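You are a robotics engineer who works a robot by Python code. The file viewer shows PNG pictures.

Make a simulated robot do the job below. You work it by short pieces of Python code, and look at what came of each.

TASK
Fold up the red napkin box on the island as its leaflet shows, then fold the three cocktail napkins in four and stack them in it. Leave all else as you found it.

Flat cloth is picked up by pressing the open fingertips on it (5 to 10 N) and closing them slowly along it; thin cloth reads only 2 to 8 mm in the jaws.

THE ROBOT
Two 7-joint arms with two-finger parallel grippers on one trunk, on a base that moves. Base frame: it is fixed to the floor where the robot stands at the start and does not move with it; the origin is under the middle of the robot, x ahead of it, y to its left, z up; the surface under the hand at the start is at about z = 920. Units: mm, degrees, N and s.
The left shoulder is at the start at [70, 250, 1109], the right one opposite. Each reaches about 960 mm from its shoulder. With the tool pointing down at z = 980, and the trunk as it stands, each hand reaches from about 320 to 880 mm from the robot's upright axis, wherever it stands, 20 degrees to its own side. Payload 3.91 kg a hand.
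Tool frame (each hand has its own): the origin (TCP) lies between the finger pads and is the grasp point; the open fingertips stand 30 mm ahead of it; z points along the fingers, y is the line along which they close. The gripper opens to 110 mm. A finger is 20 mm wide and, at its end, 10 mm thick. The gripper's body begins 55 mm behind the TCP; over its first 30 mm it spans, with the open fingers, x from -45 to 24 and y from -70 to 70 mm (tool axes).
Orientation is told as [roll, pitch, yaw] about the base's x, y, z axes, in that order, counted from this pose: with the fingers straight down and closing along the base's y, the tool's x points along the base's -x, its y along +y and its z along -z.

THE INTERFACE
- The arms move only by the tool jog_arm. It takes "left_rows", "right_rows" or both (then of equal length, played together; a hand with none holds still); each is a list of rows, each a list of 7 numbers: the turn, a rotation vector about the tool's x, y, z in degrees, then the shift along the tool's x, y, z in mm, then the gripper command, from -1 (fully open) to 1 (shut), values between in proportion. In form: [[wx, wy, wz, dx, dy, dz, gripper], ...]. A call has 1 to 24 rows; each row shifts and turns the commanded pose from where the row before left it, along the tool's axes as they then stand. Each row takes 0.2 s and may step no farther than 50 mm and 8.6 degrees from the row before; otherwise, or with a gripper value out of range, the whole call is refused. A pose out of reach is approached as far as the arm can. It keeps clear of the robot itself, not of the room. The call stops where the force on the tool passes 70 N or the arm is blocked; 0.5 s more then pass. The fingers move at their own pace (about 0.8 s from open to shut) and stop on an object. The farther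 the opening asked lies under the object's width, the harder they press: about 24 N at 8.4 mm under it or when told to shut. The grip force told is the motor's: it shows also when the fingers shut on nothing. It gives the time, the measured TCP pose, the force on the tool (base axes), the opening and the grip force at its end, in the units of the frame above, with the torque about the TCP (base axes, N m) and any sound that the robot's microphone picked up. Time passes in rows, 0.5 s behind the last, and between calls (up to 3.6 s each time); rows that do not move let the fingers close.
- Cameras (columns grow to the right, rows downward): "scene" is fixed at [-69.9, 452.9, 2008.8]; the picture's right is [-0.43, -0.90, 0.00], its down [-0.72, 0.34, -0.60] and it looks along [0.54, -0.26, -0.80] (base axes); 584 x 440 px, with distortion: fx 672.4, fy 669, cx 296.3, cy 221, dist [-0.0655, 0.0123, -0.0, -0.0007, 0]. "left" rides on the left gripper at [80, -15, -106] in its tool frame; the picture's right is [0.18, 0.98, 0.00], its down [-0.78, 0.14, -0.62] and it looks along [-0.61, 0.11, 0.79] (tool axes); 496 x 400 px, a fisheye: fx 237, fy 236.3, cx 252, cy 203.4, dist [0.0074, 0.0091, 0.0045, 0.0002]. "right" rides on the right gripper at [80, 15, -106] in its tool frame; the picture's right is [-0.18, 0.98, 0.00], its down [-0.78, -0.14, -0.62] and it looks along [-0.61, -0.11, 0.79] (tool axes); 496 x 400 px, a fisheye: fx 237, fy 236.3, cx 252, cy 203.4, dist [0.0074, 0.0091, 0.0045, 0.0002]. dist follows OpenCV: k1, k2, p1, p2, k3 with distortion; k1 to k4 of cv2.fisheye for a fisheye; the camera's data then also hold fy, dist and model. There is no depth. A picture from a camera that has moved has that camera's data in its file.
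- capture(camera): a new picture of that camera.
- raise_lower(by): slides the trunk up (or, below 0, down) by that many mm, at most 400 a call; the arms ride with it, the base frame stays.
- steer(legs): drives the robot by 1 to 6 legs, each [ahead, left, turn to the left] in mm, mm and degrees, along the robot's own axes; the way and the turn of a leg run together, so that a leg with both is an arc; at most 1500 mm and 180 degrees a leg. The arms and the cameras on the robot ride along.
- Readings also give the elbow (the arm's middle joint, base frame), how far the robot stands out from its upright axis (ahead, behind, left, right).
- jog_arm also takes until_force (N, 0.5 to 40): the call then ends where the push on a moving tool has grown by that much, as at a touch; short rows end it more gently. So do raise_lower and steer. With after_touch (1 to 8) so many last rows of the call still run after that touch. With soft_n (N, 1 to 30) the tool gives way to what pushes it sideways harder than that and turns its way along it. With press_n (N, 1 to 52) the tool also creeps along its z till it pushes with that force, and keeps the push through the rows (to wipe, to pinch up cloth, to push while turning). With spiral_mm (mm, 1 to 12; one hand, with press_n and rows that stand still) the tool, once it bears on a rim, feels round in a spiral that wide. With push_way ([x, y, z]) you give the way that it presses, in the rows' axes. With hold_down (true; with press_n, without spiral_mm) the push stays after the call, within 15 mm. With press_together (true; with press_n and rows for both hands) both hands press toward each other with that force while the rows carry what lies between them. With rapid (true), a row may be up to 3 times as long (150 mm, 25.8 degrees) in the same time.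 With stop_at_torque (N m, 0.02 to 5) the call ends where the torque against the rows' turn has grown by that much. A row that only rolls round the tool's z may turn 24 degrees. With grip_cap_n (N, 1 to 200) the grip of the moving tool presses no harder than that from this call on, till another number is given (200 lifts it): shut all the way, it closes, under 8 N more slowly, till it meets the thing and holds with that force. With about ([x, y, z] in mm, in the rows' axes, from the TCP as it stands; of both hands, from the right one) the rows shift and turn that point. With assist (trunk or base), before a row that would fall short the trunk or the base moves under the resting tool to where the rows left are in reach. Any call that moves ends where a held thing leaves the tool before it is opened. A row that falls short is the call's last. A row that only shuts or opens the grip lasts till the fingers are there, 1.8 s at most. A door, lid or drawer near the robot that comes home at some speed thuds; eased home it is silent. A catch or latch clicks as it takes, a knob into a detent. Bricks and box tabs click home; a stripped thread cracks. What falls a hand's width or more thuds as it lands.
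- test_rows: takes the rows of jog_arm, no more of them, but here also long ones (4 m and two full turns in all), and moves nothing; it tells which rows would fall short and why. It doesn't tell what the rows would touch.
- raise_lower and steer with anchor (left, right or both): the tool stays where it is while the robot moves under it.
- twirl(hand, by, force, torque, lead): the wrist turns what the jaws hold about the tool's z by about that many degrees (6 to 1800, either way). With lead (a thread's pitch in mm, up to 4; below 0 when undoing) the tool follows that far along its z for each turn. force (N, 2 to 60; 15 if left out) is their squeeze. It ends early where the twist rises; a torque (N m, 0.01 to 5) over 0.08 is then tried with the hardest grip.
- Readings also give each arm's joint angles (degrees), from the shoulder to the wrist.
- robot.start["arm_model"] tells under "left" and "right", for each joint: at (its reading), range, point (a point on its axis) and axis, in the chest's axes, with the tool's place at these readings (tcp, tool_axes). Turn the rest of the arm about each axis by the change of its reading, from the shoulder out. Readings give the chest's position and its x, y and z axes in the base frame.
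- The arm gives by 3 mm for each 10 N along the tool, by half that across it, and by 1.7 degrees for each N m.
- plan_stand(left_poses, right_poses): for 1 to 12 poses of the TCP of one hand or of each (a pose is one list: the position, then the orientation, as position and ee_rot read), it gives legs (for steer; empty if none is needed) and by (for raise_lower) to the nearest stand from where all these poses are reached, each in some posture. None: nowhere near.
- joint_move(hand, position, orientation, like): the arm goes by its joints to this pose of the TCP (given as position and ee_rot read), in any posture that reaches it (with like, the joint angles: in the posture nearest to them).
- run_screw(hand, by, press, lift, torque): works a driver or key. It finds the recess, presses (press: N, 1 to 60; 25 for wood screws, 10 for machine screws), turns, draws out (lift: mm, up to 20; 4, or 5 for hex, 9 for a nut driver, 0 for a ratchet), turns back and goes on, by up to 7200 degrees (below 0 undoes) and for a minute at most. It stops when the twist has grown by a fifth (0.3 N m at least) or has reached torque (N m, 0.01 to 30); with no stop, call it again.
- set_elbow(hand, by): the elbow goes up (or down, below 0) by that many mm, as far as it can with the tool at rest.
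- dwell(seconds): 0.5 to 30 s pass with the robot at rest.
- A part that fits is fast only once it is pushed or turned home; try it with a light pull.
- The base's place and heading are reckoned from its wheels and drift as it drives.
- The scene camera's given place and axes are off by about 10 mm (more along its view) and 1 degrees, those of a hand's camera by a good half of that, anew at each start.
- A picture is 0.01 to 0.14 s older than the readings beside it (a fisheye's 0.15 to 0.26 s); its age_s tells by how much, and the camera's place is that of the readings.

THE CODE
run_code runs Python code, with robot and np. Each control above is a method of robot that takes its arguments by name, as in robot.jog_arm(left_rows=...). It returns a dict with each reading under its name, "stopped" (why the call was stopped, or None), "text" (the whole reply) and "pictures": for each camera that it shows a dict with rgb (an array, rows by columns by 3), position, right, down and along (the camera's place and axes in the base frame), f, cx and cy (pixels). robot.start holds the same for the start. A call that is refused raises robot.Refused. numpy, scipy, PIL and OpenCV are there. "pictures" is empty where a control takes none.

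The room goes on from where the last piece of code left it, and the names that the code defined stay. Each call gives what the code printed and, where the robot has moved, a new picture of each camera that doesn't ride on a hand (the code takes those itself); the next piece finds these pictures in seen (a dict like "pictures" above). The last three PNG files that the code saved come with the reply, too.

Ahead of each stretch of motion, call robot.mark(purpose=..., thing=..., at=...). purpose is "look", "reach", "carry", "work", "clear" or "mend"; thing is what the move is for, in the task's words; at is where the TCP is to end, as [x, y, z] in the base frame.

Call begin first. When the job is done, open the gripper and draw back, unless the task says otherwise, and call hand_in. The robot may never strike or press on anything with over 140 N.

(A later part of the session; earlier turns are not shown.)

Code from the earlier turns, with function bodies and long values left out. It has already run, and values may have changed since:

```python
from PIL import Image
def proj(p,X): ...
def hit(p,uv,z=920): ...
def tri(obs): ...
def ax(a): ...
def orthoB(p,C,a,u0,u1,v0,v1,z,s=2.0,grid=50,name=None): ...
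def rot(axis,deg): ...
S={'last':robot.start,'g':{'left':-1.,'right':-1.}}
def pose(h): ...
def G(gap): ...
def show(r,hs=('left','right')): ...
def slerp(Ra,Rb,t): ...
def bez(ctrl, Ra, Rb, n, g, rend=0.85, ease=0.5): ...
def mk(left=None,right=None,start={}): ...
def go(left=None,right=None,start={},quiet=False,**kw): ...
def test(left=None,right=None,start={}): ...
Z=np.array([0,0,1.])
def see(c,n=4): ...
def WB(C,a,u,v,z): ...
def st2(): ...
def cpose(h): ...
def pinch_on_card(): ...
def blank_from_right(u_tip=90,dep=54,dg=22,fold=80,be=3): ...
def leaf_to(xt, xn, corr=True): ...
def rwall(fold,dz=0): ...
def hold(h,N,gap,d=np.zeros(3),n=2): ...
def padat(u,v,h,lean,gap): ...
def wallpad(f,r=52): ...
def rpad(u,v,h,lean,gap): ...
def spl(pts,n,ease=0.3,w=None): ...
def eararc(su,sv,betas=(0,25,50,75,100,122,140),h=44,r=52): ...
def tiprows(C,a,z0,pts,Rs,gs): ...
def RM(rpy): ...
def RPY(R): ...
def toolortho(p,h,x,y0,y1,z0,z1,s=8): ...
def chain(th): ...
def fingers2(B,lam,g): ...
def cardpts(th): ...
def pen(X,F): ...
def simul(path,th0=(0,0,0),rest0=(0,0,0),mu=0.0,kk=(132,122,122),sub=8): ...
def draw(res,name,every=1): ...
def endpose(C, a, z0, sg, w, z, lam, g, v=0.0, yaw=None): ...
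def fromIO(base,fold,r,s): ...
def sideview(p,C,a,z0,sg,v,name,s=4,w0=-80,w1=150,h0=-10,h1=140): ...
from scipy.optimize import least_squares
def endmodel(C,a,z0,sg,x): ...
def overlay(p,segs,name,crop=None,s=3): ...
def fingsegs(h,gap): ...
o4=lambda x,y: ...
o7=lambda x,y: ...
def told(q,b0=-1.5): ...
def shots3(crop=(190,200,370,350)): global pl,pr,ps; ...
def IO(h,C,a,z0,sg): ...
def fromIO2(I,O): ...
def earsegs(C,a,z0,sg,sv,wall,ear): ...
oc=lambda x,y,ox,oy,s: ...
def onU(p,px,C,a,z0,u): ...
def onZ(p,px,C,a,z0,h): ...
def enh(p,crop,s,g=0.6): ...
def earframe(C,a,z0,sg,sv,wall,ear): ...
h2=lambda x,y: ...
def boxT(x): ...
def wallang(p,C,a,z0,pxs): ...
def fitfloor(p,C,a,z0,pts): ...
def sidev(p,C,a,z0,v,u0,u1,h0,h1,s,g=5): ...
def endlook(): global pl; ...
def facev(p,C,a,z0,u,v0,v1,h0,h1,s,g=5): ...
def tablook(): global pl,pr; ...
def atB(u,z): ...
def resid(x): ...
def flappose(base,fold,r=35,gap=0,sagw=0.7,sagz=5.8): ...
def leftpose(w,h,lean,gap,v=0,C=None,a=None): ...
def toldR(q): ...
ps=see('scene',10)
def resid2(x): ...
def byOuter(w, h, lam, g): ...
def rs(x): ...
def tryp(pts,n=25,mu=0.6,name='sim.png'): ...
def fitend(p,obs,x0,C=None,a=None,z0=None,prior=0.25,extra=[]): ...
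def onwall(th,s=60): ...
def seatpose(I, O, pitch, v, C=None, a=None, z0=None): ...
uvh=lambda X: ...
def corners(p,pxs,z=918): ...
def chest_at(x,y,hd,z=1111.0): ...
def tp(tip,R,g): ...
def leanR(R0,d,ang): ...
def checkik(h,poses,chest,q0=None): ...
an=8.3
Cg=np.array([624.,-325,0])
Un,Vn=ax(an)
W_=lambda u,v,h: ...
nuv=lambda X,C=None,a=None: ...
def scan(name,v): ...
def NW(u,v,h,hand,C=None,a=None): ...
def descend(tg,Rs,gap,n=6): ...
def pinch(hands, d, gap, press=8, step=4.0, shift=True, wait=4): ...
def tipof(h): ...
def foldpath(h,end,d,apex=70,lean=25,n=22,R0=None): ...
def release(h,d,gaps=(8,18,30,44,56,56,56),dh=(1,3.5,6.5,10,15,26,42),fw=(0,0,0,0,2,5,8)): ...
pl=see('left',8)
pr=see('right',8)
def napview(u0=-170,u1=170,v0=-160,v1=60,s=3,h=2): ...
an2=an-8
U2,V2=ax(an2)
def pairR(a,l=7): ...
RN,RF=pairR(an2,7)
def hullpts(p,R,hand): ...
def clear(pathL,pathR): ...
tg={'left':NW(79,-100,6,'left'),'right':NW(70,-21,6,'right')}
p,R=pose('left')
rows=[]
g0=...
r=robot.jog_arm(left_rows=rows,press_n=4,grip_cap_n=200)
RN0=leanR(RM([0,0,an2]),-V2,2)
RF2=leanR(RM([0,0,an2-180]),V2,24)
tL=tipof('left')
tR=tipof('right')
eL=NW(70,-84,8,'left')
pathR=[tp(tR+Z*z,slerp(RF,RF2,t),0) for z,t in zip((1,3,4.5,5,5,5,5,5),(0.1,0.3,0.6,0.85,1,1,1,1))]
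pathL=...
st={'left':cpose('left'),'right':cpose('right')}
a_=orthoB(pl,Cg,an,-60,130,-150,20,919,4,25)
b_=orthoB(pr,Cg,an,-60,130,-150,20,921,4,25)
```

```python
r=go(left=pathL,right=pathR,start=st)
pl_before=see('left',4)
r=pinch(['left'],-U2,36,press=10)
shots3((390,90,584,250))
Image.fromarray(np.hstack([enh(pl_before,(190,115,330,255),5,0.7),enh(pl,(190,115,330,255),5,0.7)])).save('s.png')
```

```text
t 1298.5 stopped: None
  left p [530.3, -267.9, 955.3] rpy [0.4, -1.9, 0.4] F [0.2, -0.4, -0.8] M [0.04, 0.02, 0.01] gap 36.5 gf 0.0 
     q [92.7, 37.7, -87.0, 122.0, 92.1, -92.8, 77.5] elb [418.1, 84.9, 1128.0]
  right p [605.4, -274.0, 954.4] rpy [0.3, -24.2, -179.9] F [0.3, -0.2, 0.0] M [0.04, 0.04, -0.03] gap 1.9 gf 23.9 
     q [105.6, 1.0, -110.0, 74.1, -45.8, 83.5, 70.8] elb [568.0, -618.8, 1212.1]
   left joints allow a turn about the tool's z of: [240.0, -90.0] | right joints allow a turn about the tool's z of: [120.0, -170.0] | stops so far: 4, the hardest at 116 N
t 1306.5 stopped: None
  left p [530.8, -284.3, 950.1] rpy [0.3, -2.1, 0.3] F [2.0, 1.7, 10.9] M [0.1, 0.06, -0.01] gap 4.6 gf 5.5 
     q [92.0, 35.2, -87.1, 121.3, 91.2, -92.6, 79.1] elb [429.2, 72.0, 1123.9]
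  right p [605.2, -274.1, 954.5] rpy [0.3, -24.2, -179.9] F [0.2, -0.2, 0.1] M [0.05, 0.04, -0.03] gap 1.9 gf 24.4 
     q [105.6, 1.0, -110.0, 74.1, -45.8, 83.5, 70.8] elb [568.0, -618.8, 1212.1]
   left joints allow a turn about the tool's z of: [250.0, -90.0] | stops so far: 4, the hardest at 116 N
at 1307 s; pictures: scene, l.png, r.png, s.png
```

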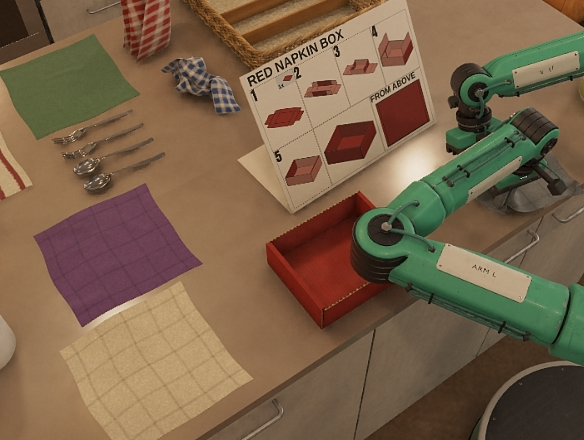

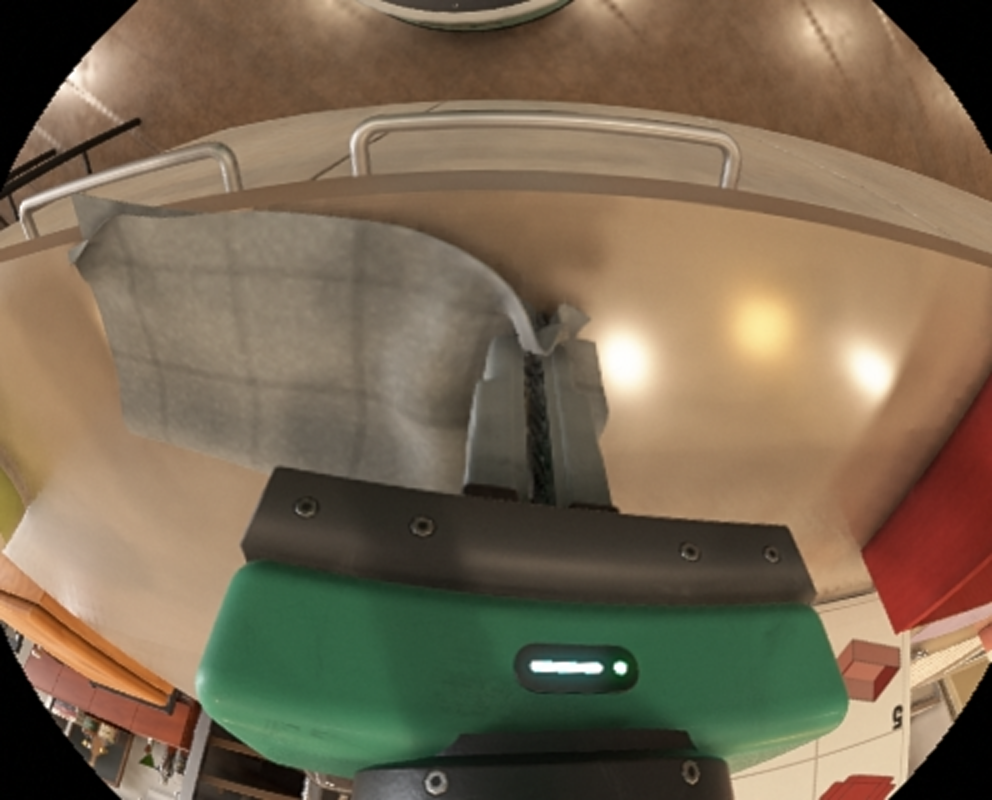

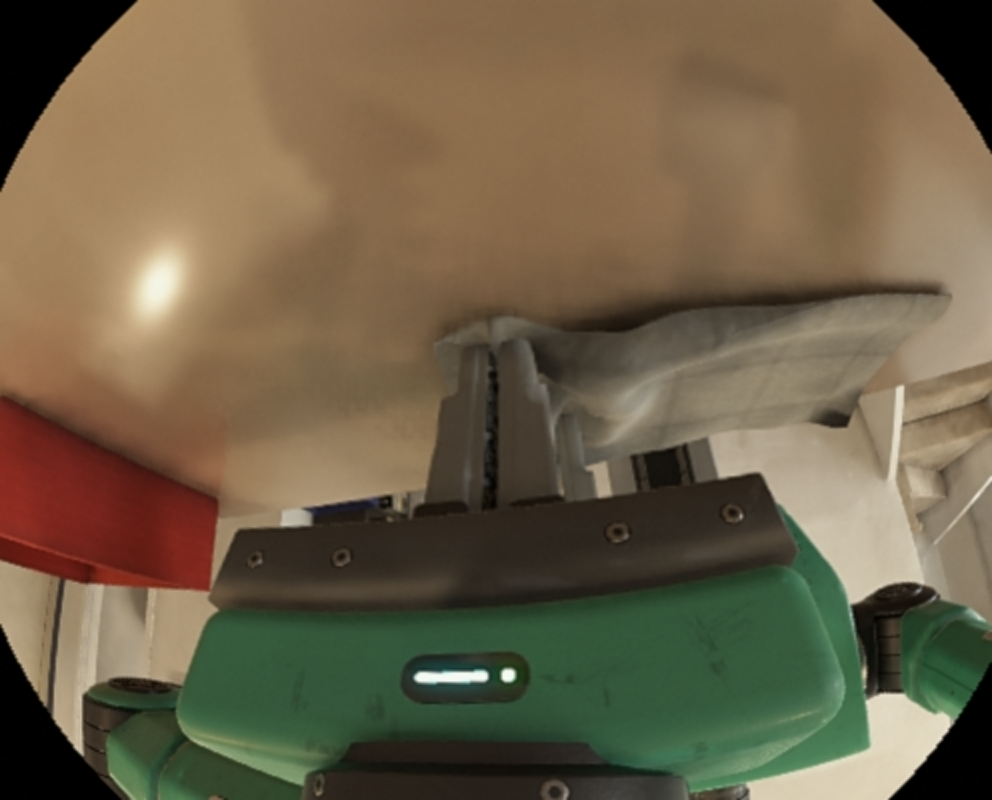

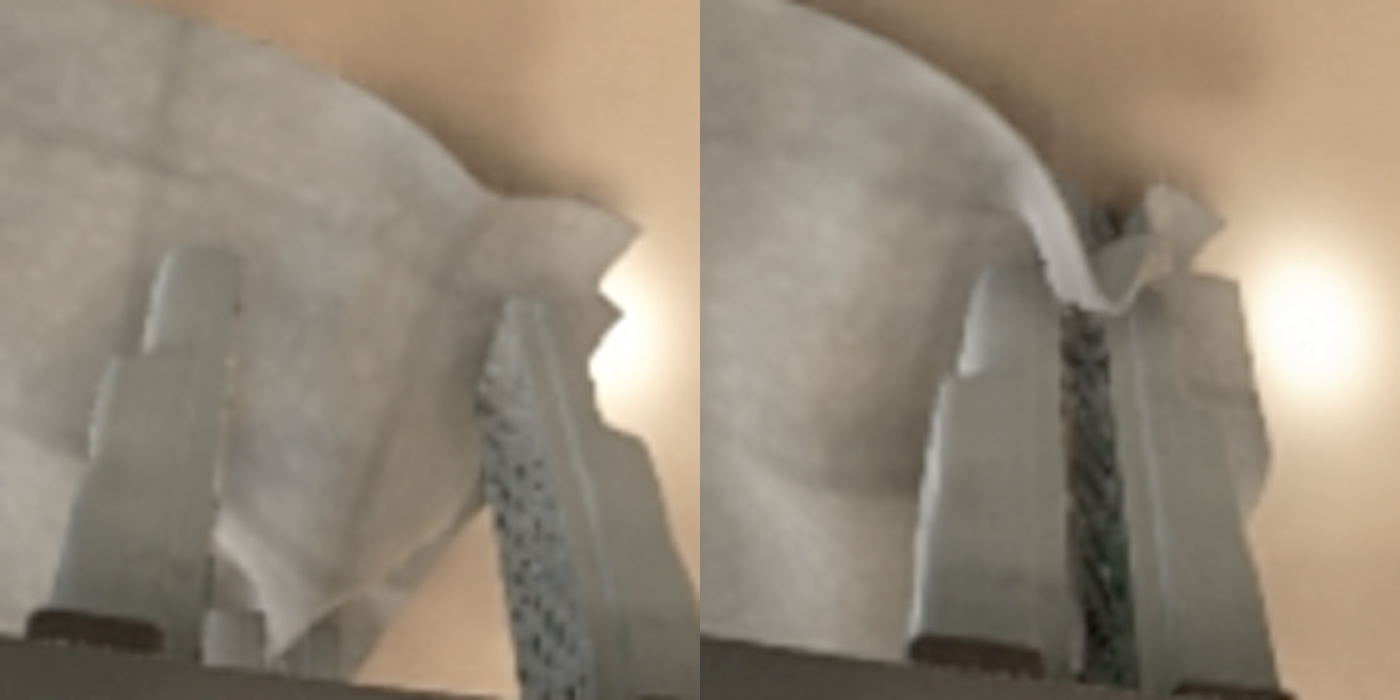

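```python
ac=9.8; Uc,Vc=ax(ac)
OFF=3*Un+5*Vn-1.7*Z   # left told = right told + OFF
tL=tipof('left'); tR=tipof('right'); mid=(tL-OFF+tR)/2; sp=np.linalg.norm((tL-OFF-tR)[:2]); print('spacing',sp,mid@Uc,mid@Vc)
hd=S['last']['robot x, y, heading'][2]
aH=ac-(ac-hd)   # the base will turn by ac-hd on its way
def pairpose(m,a,sp,lN=12,lF=15,roll=0.0,g=0):
    U_,V_=ax(a); Q=rot(np.cross(Z,U_),roll)
    return tp(m-V_*sp/2+OFF,Q@leanR(RM([0,0,a]),-V_,lN),g), tp(m+V_*sp/2,Q@leanR(RM([0,0,a-180]),V_,lF),g)
m1=mid-58*Uc+(533-mid@Vc)*Vc; m1[2]=919+300
PL,PR=pairpose(m1,aH,sp+2)
pL,RL=pose('left'); pR,RR=pose('right')
pathL=bez([pL,pL+Z*90,PL[0]-Z*100,PL[0]],RL,PL[1],22,1.0,rend=0.6,ease=0.7)
pathR=bez([pR,pR+Z*90,PR[0]-Z*100,PR[0]],RR,PR[1],22,1.0,rend=0.6,ease=0.7)
print(clear(pathL,pathR),[round(float(np.linalg.norm(a[0]+30*a[1][:,2]-OFF-b[0]-30*b[1][:,2])),1) for a,b in zip(pathL,pathR)])
st={'left':cpose('left')}; test(left=pathL,right=pathR,start=st)
```

```text
spacing 66.90513857180315 -372.2935958183627 504.13176985866454
[14, 14, 14, 14, 14, 14, 14, 15, 15, 16, 15, 15, 15, 16, 16, 16, 16, 16, 16, 16, 16, 16] [67.0, 66.9, 66.9, 66.9, 66.9, 66.9, 67.0, 67.1, 67.3, 67.5, 67.7, 67.9, 68.0, 68.3, 68.4, 68.6, 68.7, 68.8, 68.9, 68.9, 68.9, 68.9]
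every row is in reach
at 1307 s; pictures: scene
```

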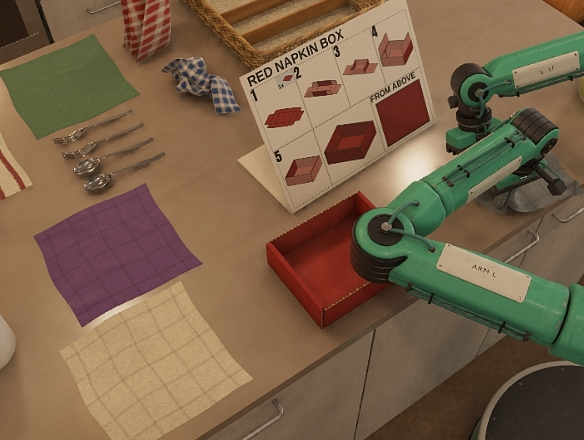

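```python
robot.mark(purpose='carry',thing='gray cocktail napkin',at=[float(v) for v in PL[0]])
r=go(left=pathL,right=pathR,start=st)
shots3((404,0,584,250))
Image.fromarray(enh(ps,(404,0,584,250),4,0.8)).save('s.png')
```

```text
t 1311.7 stopped: None
  left p [564.6, -335.4, 1247.6] rpy [-0.1, -11.8, 7.3] F [0.0, 0.1, -1.2] M [-0.02, -0.03, 0.01] gap 2.2 gf 24.5 
     q [125.4, 23.5, -83.2, 97.8, 113.9, -102.3, 78.2] elb [404.9, -5.1, 1332.0]
  right p [641.1, -328.8, 1248.0] rpy [0.0, -15.1, -172.6] F [0.3, 0.0, 0.0] M [0.01, 0.07, -0.03] gap 1.9 gf 23.8 
     q [126.2, 2.7, -100.6, 58.2, -41.7, 110.0, 59.4] elb [507.8, -638.0, 1346.0]
   left joints allow a turn about the tool's z of: [190.0, -100.0] | right joints allow a turn about the tool's z of: [130.0, -230.0] | stops so far: 4, the hardest at 116 N
at 1312 s; pictures: scene, l.png, r.png, s.png
```

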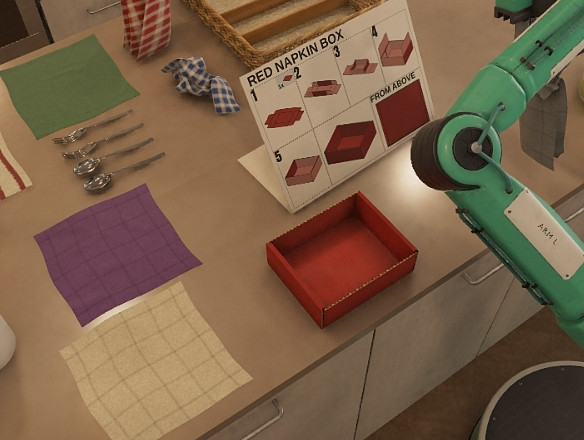

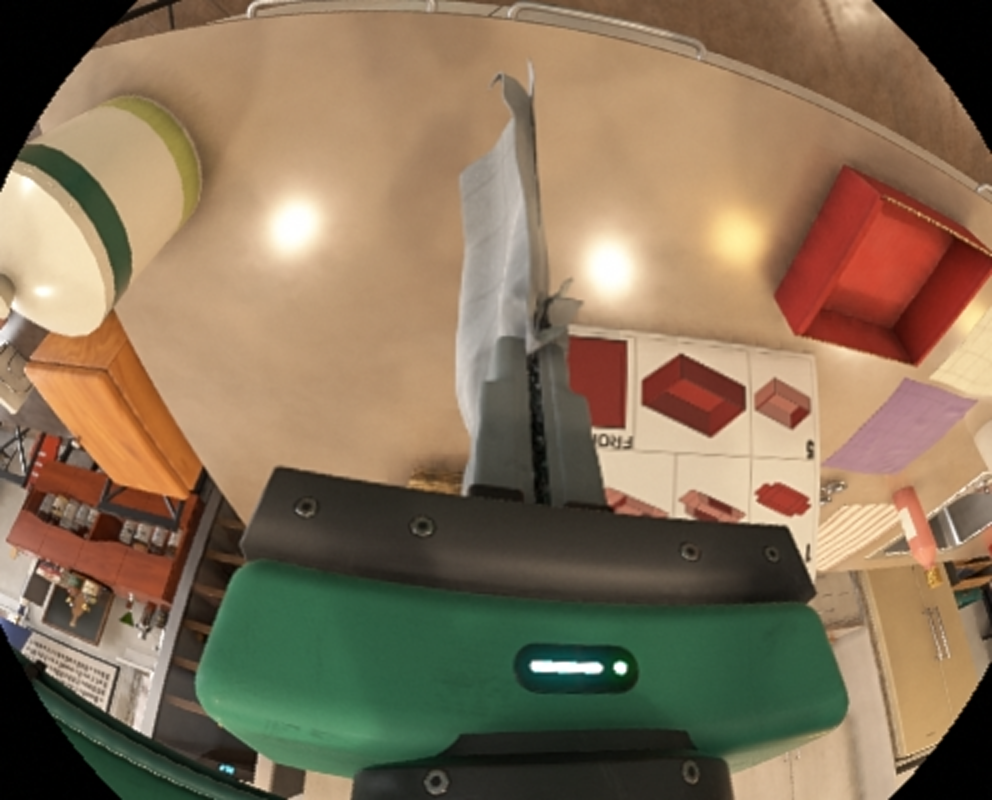

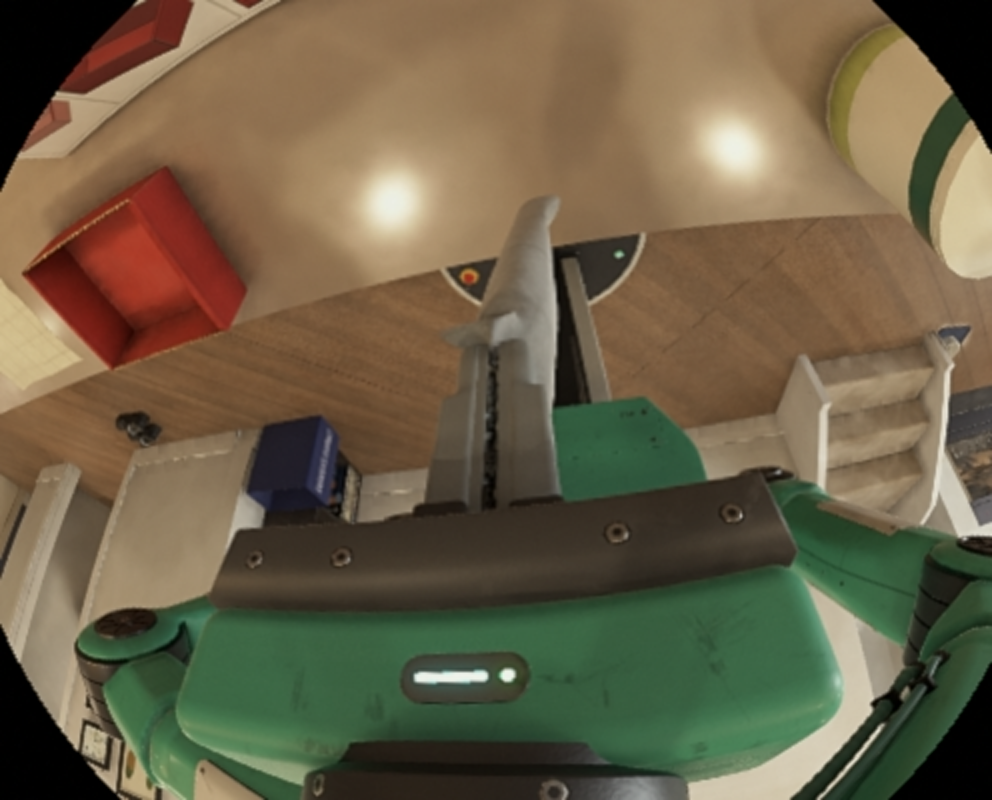

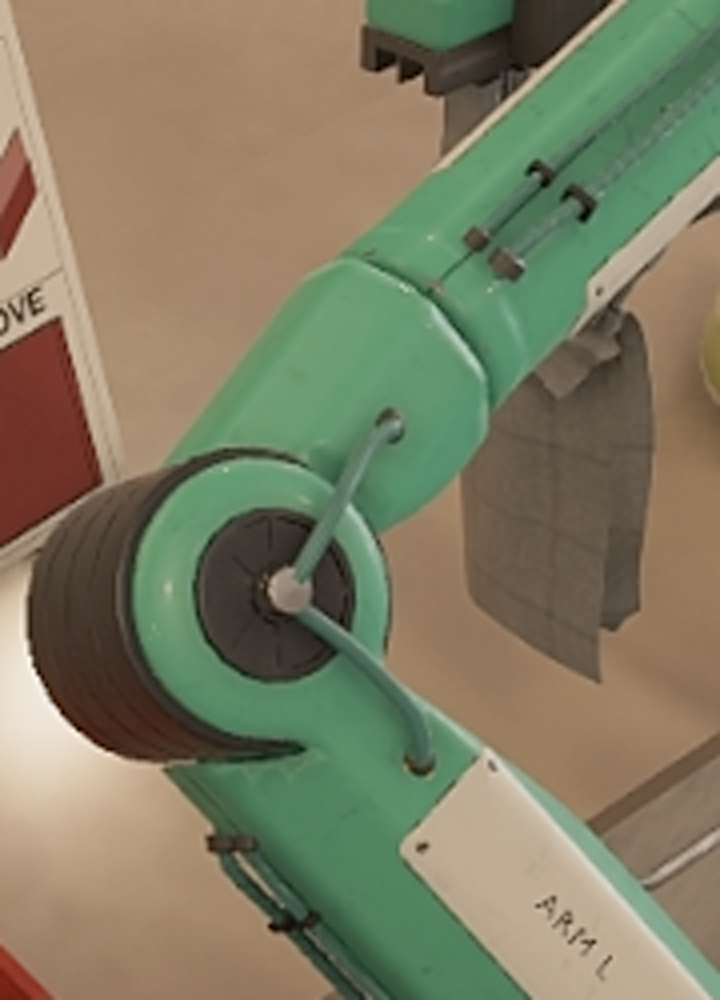

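```python
cuv=lambda X:np.array([np.ravel(X)@Uc,np.ravel(X)@Vc,np.ravel(X)[2]-919])
plo=dict(pl); plo['position']=pl['position']-OFF
print('crease corner',np.round(cuv(tri([(plo,h2(461,175)),(pr,h2(553,197))]))))
print('near corner',np.round(cuv(tri([(plo,h2(530,62)),(ps,oc(600,682,404,0,4))]))),np.round(cuv(tri([(plo,h2(461,175)),(ps,oc(470,592,404,0,4))]))))
print('tips',np.round(cuv(tipof('left')-OFF)),np.round(cuv(tipof('right'))))
for q,z in [((846,167),0),((777,297),0),((885,196),69),((800,336),69),((917,363),69)]: print('L',np.round(cuv(hit(plo,h2(*q),919+z))))
for q,z in [((166,168),0),((245,290),0),((130,200),69),((225,328),69),((112,367),69),((25,272),69)]: print('R',np.round(cuv(hit(pr,h2(*q),919+z))))
for q,z in [((266.5,245),69),((359.5,191),69),((418,253),69),((323,309),69)]: print('S',np.round(cuv(hit(ps,q,918+z))))
```

```text
crease corner [-473.  517.   99.]
near corner [-439.  431.   96.] [-481.  538.   43.]
tips [-430.  500.  301.] [-433.  568.  300.]
L [-118.  455.    0.]
L [-119.  626.    0.]
L [-117.  452.   69.]
L [-118.  626.   69.]
L [ 85. 620.  69.]
R [-120.  621.    0.]
R [-118.  451.    0.]
R [-121.  624.   69.]
R [-122.  454.   69.]
R [ 88. 456.  69.]
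R [ 85. 624.  69.]
S [106. 623.  68.]
S [-112.  625.   68.]
S [-108.  449.   68.]
S [102. 456.  68.]
at 1312 s; pictures: none, as the robot has not moved
```

```python
for nm,p,q in [('L near bottom',plo,h2(530,62)),('L top corner',plo,h2(493,82)),('L crease',plo,h2(461,175)),('R crease',pr,h2(553,197)),('S near',ps,oc(600,682,404,0,4)),('S crease',ps,oc(470,592,404,0,4)),('S top corner',ps,oc(637,612,404,0,4))]:
    print(nm,[np.round(cuv(hit(p,q,919+z)))[:2].tolist() for z in (80,100,120)])
print(cuv(plo['position']),cuv(pr['position']))
Image.fromarray(np.hstack([enh(pl,(205,15,315,215),5,0.7),enh(pr,(195,60,305,260),5,0.7),enh(ps,(490,70,584,195),8,0.7)])).save('o.png')
```

```text
L near bottom [[-439.0, 433.0], [-440.0, 430.0], [-440.0, 427.0]]
L top corner [[-462.0, 450.0], [-461.0, 447.0], [-460.0, 443.0]]
L crease [[-477.0, 525.0], [-475.0, 517.0], [-474.0, 509.0]]
R crease [[-472.0, 508.0], [-471.0, 518.0], [-470.0, 529.0]]
S near [[-454.0, 438.0], [-436.0, 429.0], [-418.0, 421.0]]
S crease [[-446.0, 518.0], [-428.0, 508.0], [-410.0, 498.0]]
S top corner [[-507.0, 459.0], [-487.0, 450.0], [-468.0, 441.0]]
[-445.46  385.55  421.27] [-457.09  686.28  413.78]
at 1312 s; pictures: o.png
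```

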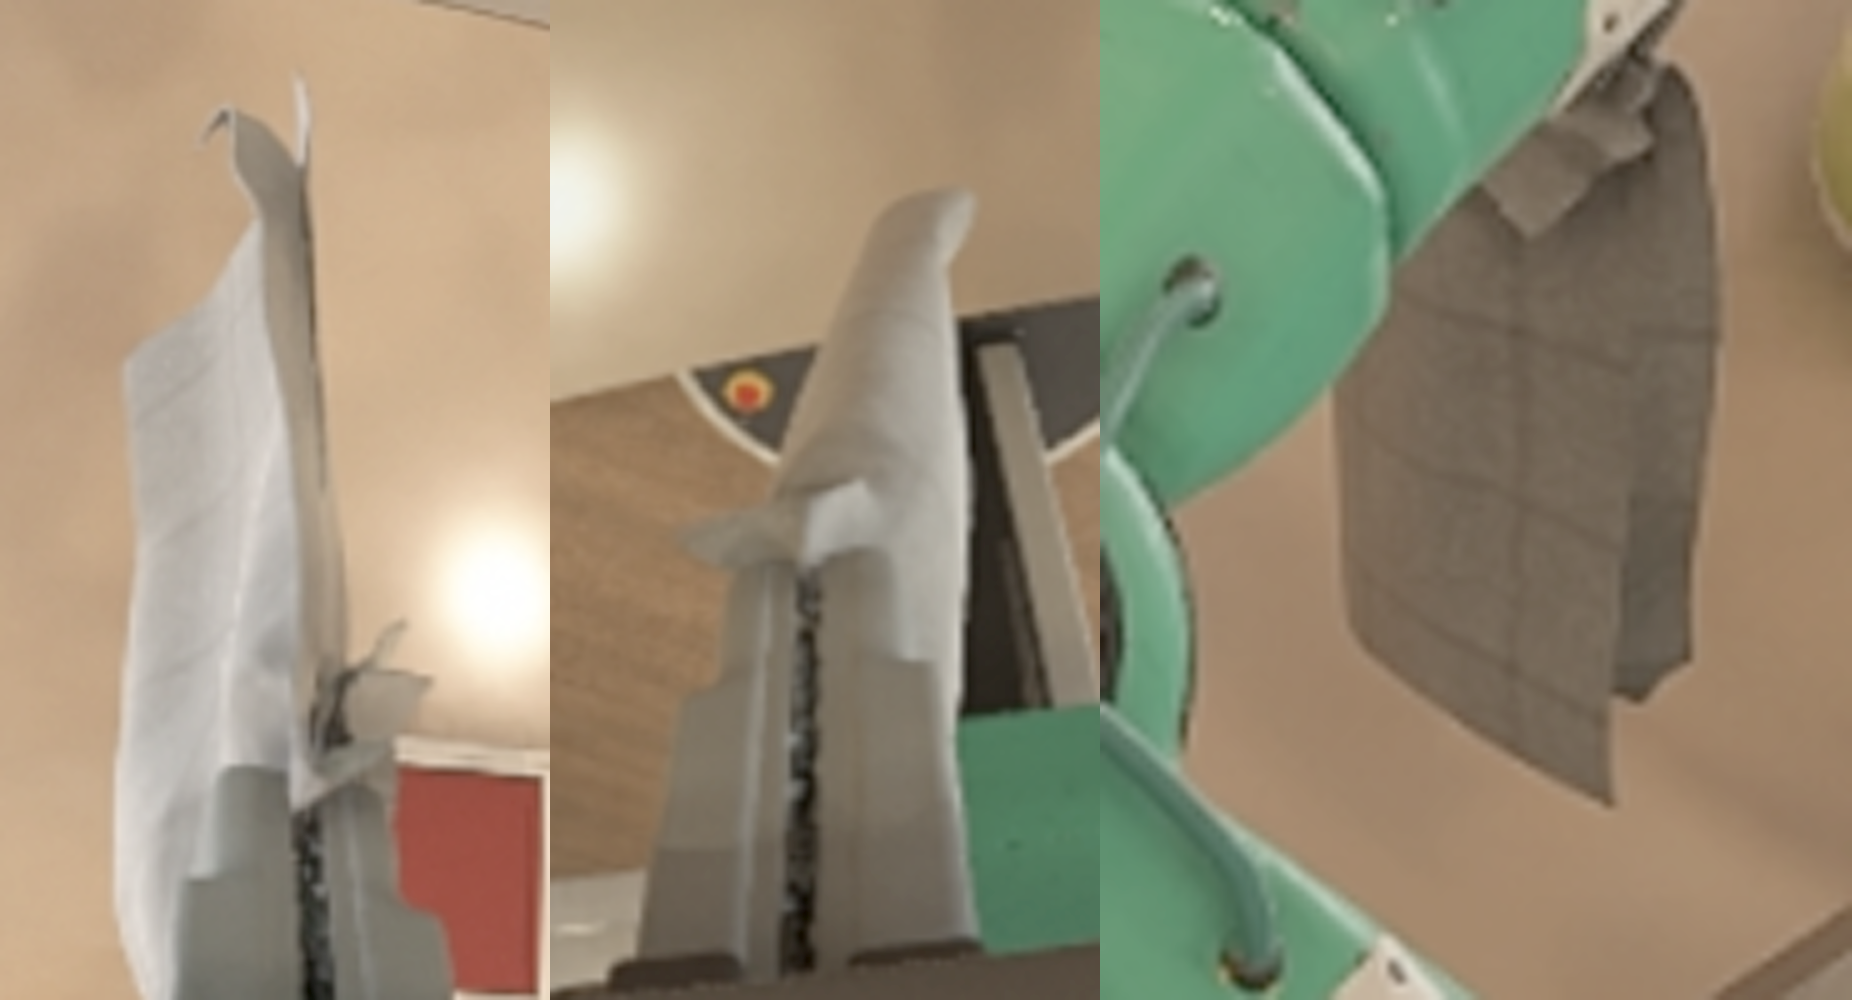

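```python
robot.mark(purpose='carry',thing='gray cocktail napkin, to the box',at=[float(v) for v in pose('left')[0]+476*Uc])
r=robot.steer(legs=[[-10,452,2.4]]); S['last']=r; show(r); print(r['robot x, y, heading'])
shots3((260,100,460,330))
Image.fromarray(enh(ps,(250,80,470,330),4,0.8)).save('s.png')
print('tips',np.round(cuv(tipof('left')-OFF)),np.round(cuv(tipof('right'))))
```

```text
t 1315.1 stopped: None
  left p [472.4, 146.0, 1247.1] rpy [-0.1, -11.9, 10.1] F [0.0, 0.0, -0.9] M [0.0, -0.02, 0.01] gap 2.2 gf 24.0 
     q [125.4, 23.6, -83.2, 97.9, 113.9, -102.2, 78.3] elb [297.9, 467.8, 1330.8]
  right p [549.1, 155.9, 1247.8] rpy [0.0, -15.1, -169.8] F [0.1, 0.0, 0.1] M [0.02, 0.04, -0.05] gap 1.9 gf 24.2 
     q [126.2, 2.7, -100.6, 58.2, -41.7, 110.0, 59.4] elb [431.0, -160.1, 1346.0]
   stops so far: 4, the hardest at 116 N
[-2.5, 15.3, 10.1]
tips [ 61. 491. 300.] [ 60. 560. 300.]
at 1315 s; pictures: scene, l.png, r.png, s.png
```

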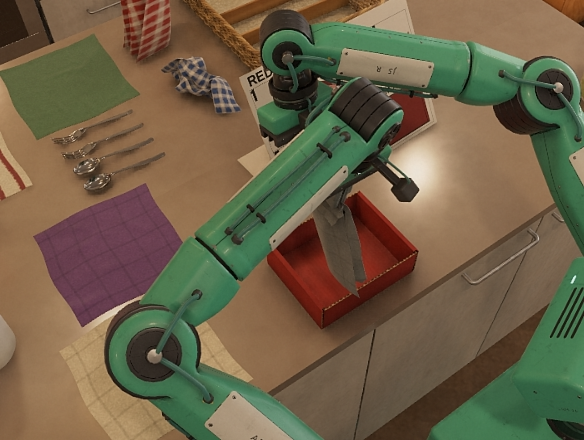

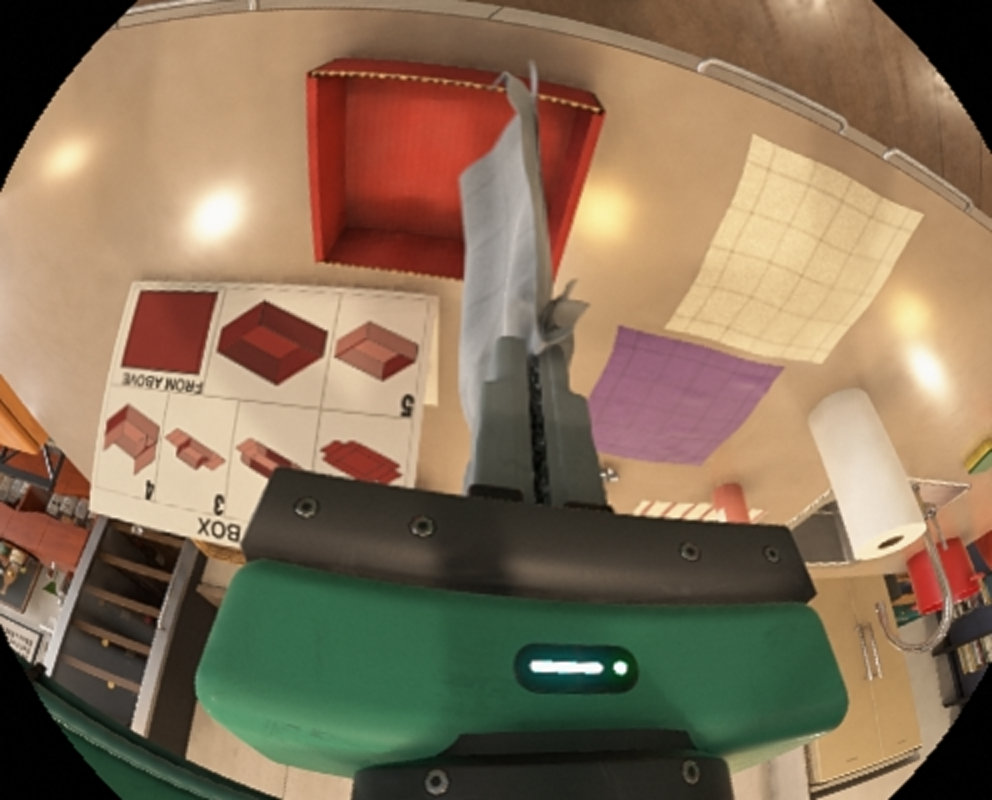

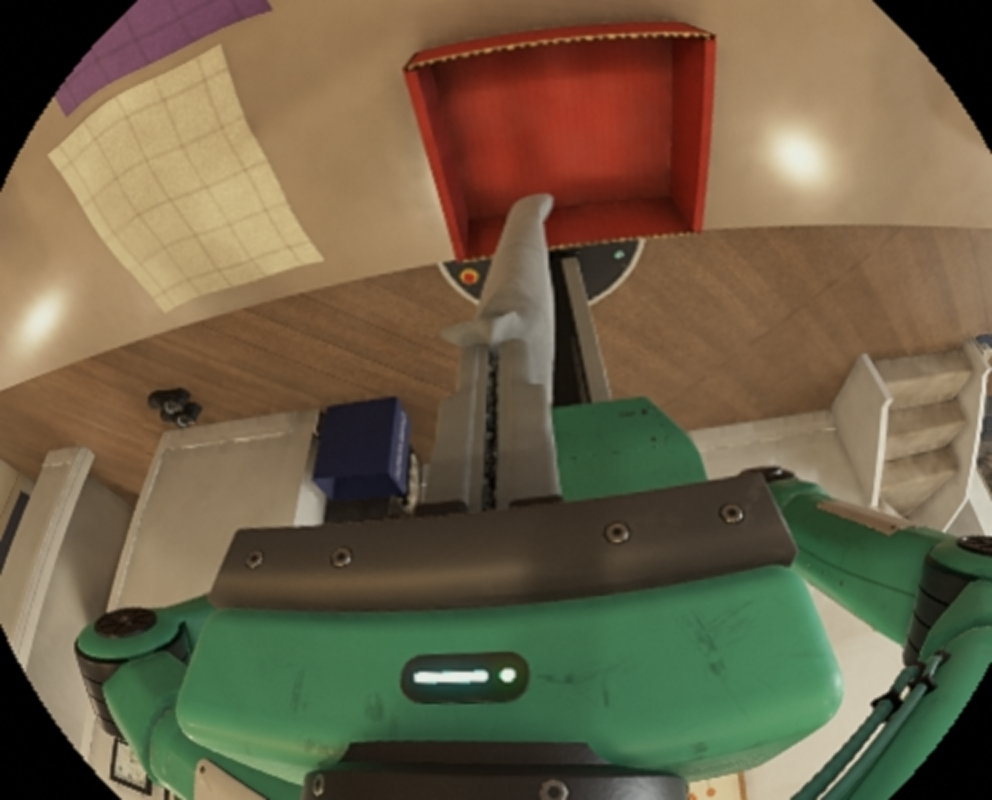

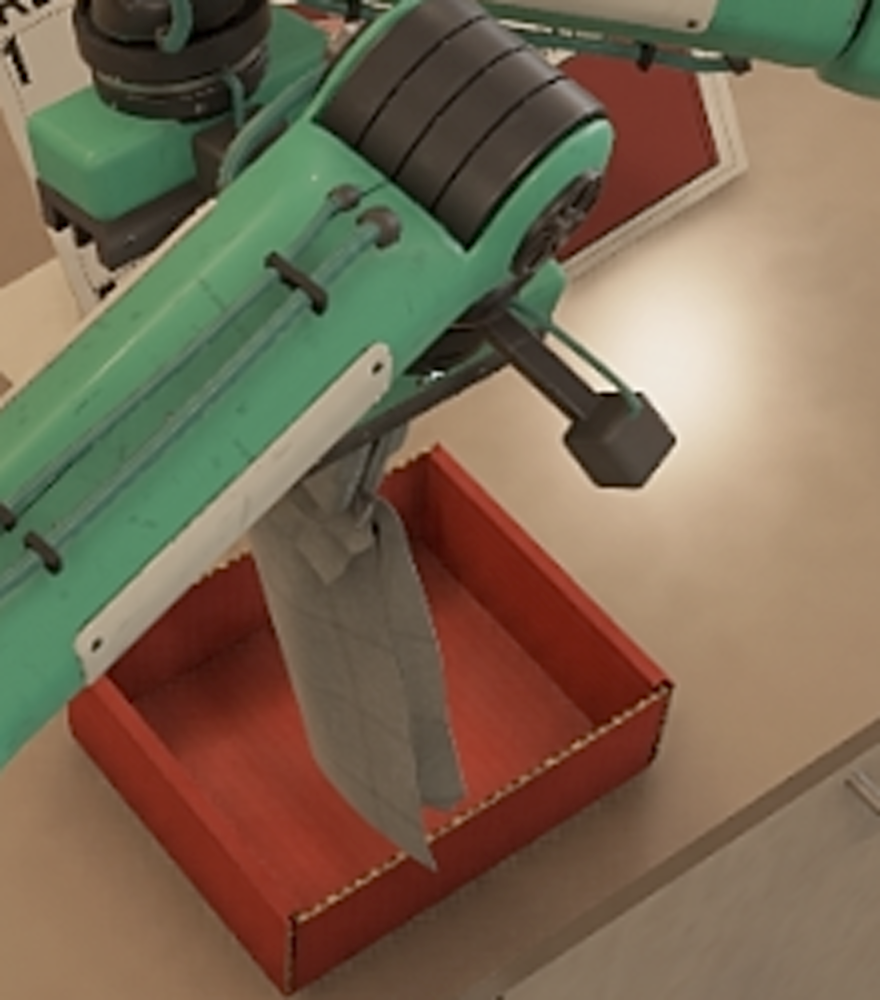

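```python
def fitbox(p,pts,x0,z0):
    # pts: ((su,sv,top),px) outer corners
    def rs(x):
        C=x[0]*Uc+x[1]*Vc
        return (proj(p,np.array([WB(C,x[2],su*108.5,sv*87,z0+x[3]+69*t) for (su,sv,t),_ in pts]))-np.array([q for _,q in pts])).ravel().tolist()+[0.15*x[3]]
    s=least_squares(rs,[*x0,10,0]); print(np.round(s.x,1),np.round(np.abs(s.fun).max(),1)); return s.x
plo=dict(pl); plo['position']=pl['position']-OFF
bL=fitbox(plo,[((-1,-1,1),h2(307,73)),((1,-1,1),h2(605,111)),((-1,1,1),h2(315,261)),((-1,-1,0),h2(337,59)),((1,-1,0),h2(595,91))],(-10,538),919)
bR=fitbox(pr,[((1,1,1),h2(404,69)),((-1,1,1),h2(716,35)),((-1,-1,1),h2(703,231)),((1,-1,1),h2(457,259))],(-10,538),919)
bS=fitbox(ps,[((1,-1,0),oc(290,995,250,80,4)),((1,-1,1),oc(293,917,250,80,4)),((-1,-1,1),oc(673,683,250,80,4)),((-1,1,1),oc(437,443,250,80,4)),((1,1,0),oc(69,730,250,80,4))],(-10,538),918)
pso=dict(ps); pso['position']=ps['position']+(bR[0]-bS[0])*Uc+(bR[1]-bS[1])*Vc+Z*(1+bR[3]-bS[3])
for nm,o in [('near bottom',[(plo,h2(532,62)),(pso,oc(436,872,250,80,4))]),('top corner',[(plo,h2(494,82)),(pso,oc(465,797,250,80,4))]),('crease',[(plo,h2(461,177)),(pr,h2(553,197))])]:
    print(nm,np.round(cuv(tri(o))))
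print([np.round(cuv(hit(pso,oc(318,765,250,80,4),919+z))).tolist() for z in (70,90,110)])
```

```text
[ -1.9 536.1  10.    2.4] 0.9
[ -4.8 534.2   9.8  -0.1] 1.1
[ -6.9 543.8   9.7  -3.8] 0.8
near bottom [ 48. 422.  91.]
top corner [ 27. 434. 117.]
crease [ 17. 512.  99.]
[[48.0, 504.0, 70.0], [56.0, 494.0, 90.0], [64.0, 484.0, 110.0]]
at 1315 s; pictures: none, as the robot has not moved
```

```python
def pair(u,v,h,dN=(0,0,0),sp=68,lN=14,lF=12,roll=0.0,g=0,a=None):
    # (u,v,h): point midway between the fingertips in the counter frame; dN: near hand minus far hand, on top of the spacing
    m=u*Uc+v*Vc+Z*(919+h); d=(dN[0]*Uc+dN[1]*Vc+dN[2]*Z)/2; a=ac if a is None else a
    A,B=pairpose(m,a,sp,lN,lF,roll,g); return (A[0]+d,A[1],A[2]),(B[0]-d,B[1],B[2])
way=[(60.5,525.5,300,0,12,15),(68,545,296,-9,16,12),(74,550,270,-13,18,10),(76,550,238,-13,18,10)]
pp=spl(way,12,0.6)
prs=[pair(q[0],q[1],q[2],(0,0,q[3]),np.sqrt(68.5**2-q[3]**2),q[4],q[5]) for q in pp]
pathL=[a for a,b in prs]; pathR=[b for a,b in prs]; print(clear(pathL,pathR)); test(left=pathL,right=pathR)
robot.mark(purpose='carry',thing='gray cocktail napkin, into the box',at=[float(v) for v in pathL[-1][0]])
r=go(left=pathL,right=pathR)
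shots3((260,100,460,330))
Image.fromarray(enh(ps,(250,130,450,340),4,0.8)).save('s.png')
```

```text
[16, 17, 18, 19, 19, 19, 19, 19, 19, 19, 19, 19]
every row is in reach
t 1319.0 stopped: None
  left p [491.8, 164.5, 1177.2] rpy [0.0, -18.2, 9.6] F [-0.2, 0.1, -1.0] M [-0.03, -0.06, 0.0] gap 2.2 gf 23.8 
     q [120.8, 27.8, -87.1, 107.3, 103.0, -94.9, 79.9] elb [301.0, 494.9, 1300.0]
  right p [567.9, 174.6, 1193.4] rpy [0.0, -10.1, -170.4] F [0.2, 0.1, 0.1] M [0.0, 0.05, -0.04] gap 1.9 gf 23.8 
     q [123.2, 2.3, -102.5, 61.8, -47.3, 101.8, 59.7] elb [443.1, -155.0, 1329.1]
   left joints allow a turn about the tool's z of: [250.0, -120.0] | right joints allow a turn about the tool's z of: [130.0, -240.0] | stops so far: 4, the hardest at 116 N
at 1319 s; pictures: scene, l.png, r.png, s.png
```

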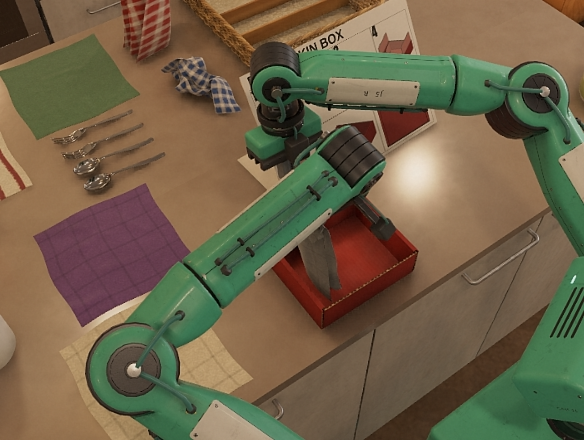

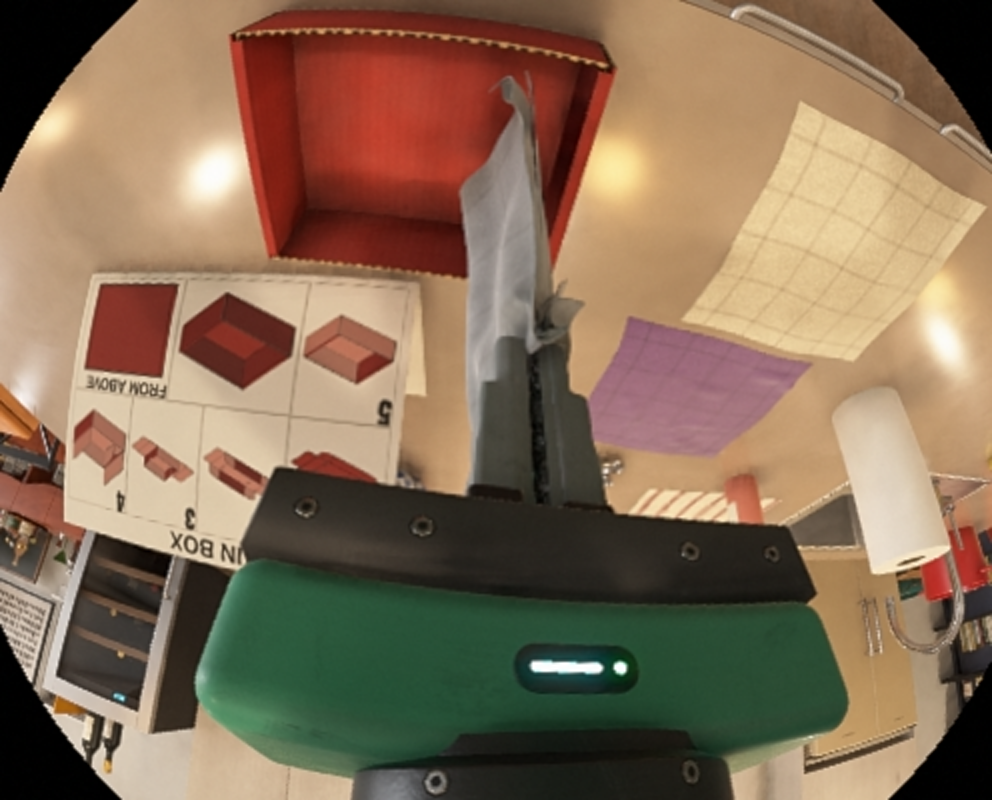

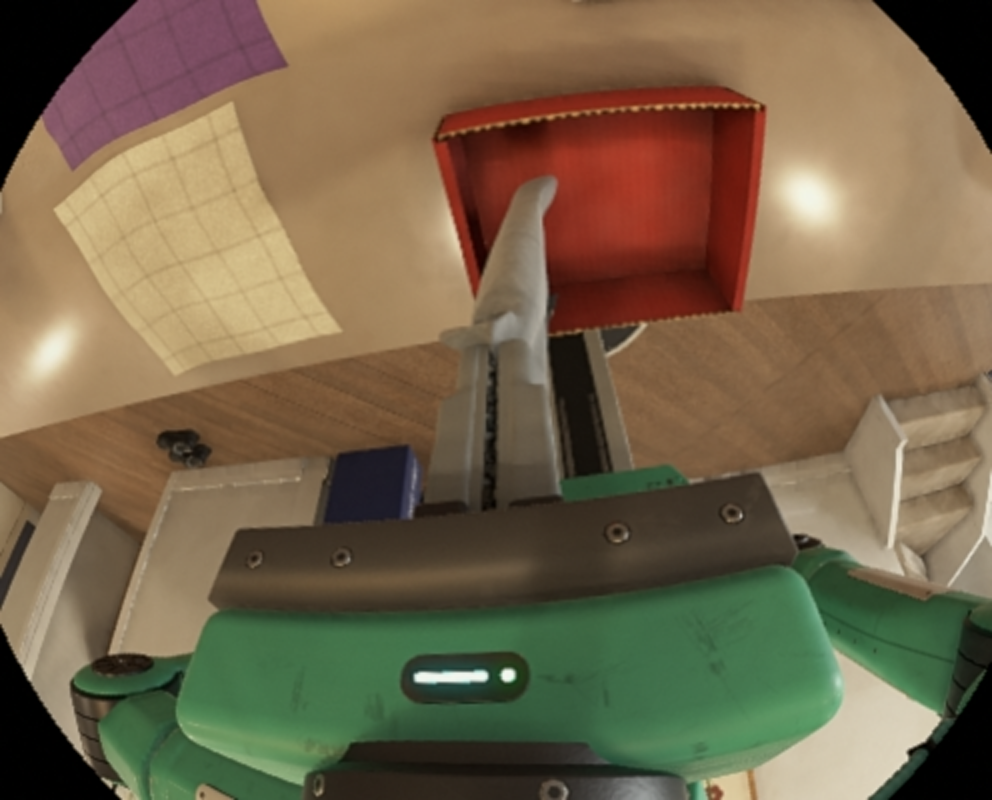

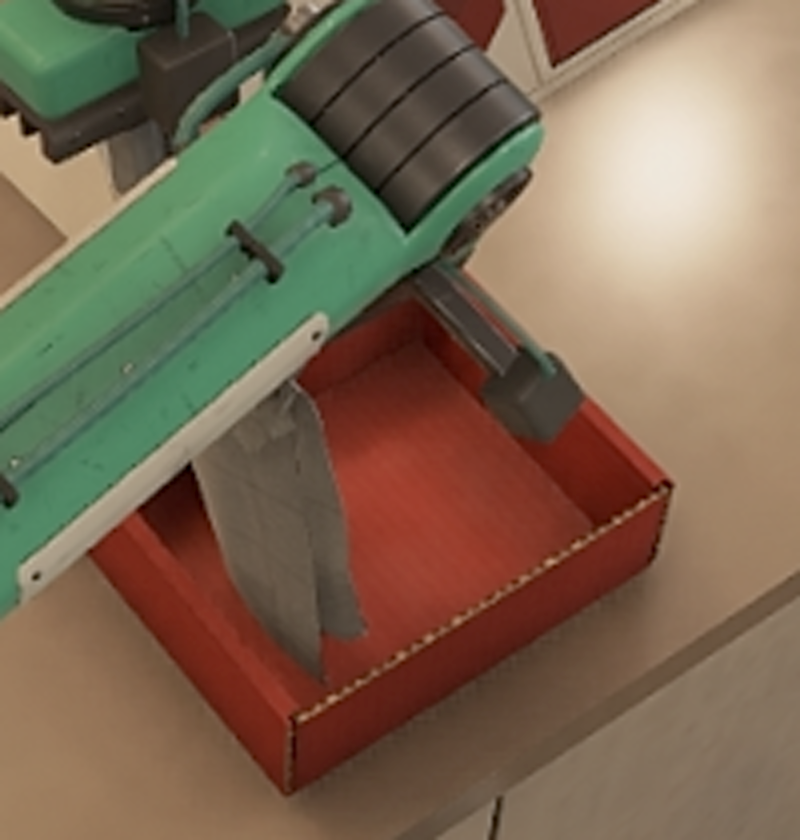

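```python
def frames():
    global plo,pso
    plo=dict(pl); plo['position']=pl['position']-OFF
    pso=dict(ps); pso['position']=ps['position']+SOFF
SOFF=(bR[0]-bS[0])*Uc+(bR[1]-bS[1])*Vc+Z*(1+bR[3]-bS[3]); frames()
for nm,o in [('near bottom',[(plo,h2(529,72)),(pso,oc(324,682,250,130,4))]),('top corner',[(plo,h2(492,90)),(pso,oc(366,636,250,130,4))]),('crease',[(plo,h2(462,189)),(pr,h2(556,180))])]:
    print(nm,np.round(cuv(tri(o))))
print([np.round(cuv(hit(pso,oc(230,578,250,130,4),919+z))).tolist() for z in (20,35,50)])
print('tips',np.round(cuv(tipof('left')-OFF)),np.round(cuv(tipof('right'))))
```

```text
near bottom [ 63. 476.  22.]
top corner [ 42. 482.  40.]
crease [ 32. 566.  39.]
[[65.0, 546.0, 20.0], [70.0, 539.0, 35.0], [76.0, 531.0, 50.0]]
tips [ 75. 517. 231.] [ 75. 584. 245.]
at 1319 s; pictures: none, as the robot has not moved
```

```python
def runway(way,n,ease=0.4,sp=68.5,check=True,w=None,**kw):
    # way rows: u,v,h, near-hand du, near-hand dh, lean near, lean far, roll
    pp=spl(way,n,ease,w)
    prs=[pair(q[0],q[1],q[2],(q[3],0,q[4]),np.sqrt(sp**2-q[3]**2-q[4]**2),q[5],q[6],q[7]) for q in pp]
    pL_=[a for a,b in prs]; pR_=[b for a,b in prs]; c=clear(pL_,pR_); t=robot.test_rows(**mk(pL_,pR_))['text']
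    if min(c)<8 or 'every row is in reach' not in t: print(c,t); return None
    r=go(left=pL_,right=pR_,**kw); print('tips',np.round(cuv(tipof('left')-OFF)),np.round(cuv(tipof('right')))); return r
def boxshots():
    shots3((260,100,460,330)); frames(); Image.fromarray(enh(ps,(250,150,450,340),5,0.8)).save('s.png')
robot.mark(purpose='work',thing='gray cocktail napkin, second fold in the box',at=[float(v) for v in pair(0,558,170)[0][0]])
way=[(75,550,238,0,-13,18,10,0),(84,555,224,0,-13,18,10,0),(76,557,212,0,-13,18,10,0),(42,558,201,0,-13,18,10,0),(0,558,172,-2,-12,17,10,0)]
r=runway(way,12,0.5,quiet=True)
boxshots()
```

```text
tips [ -1. 525. 166.] [ -0. 591. 178.]
at 1323 s; pictures: scene, l.png, r.png, s.png
```

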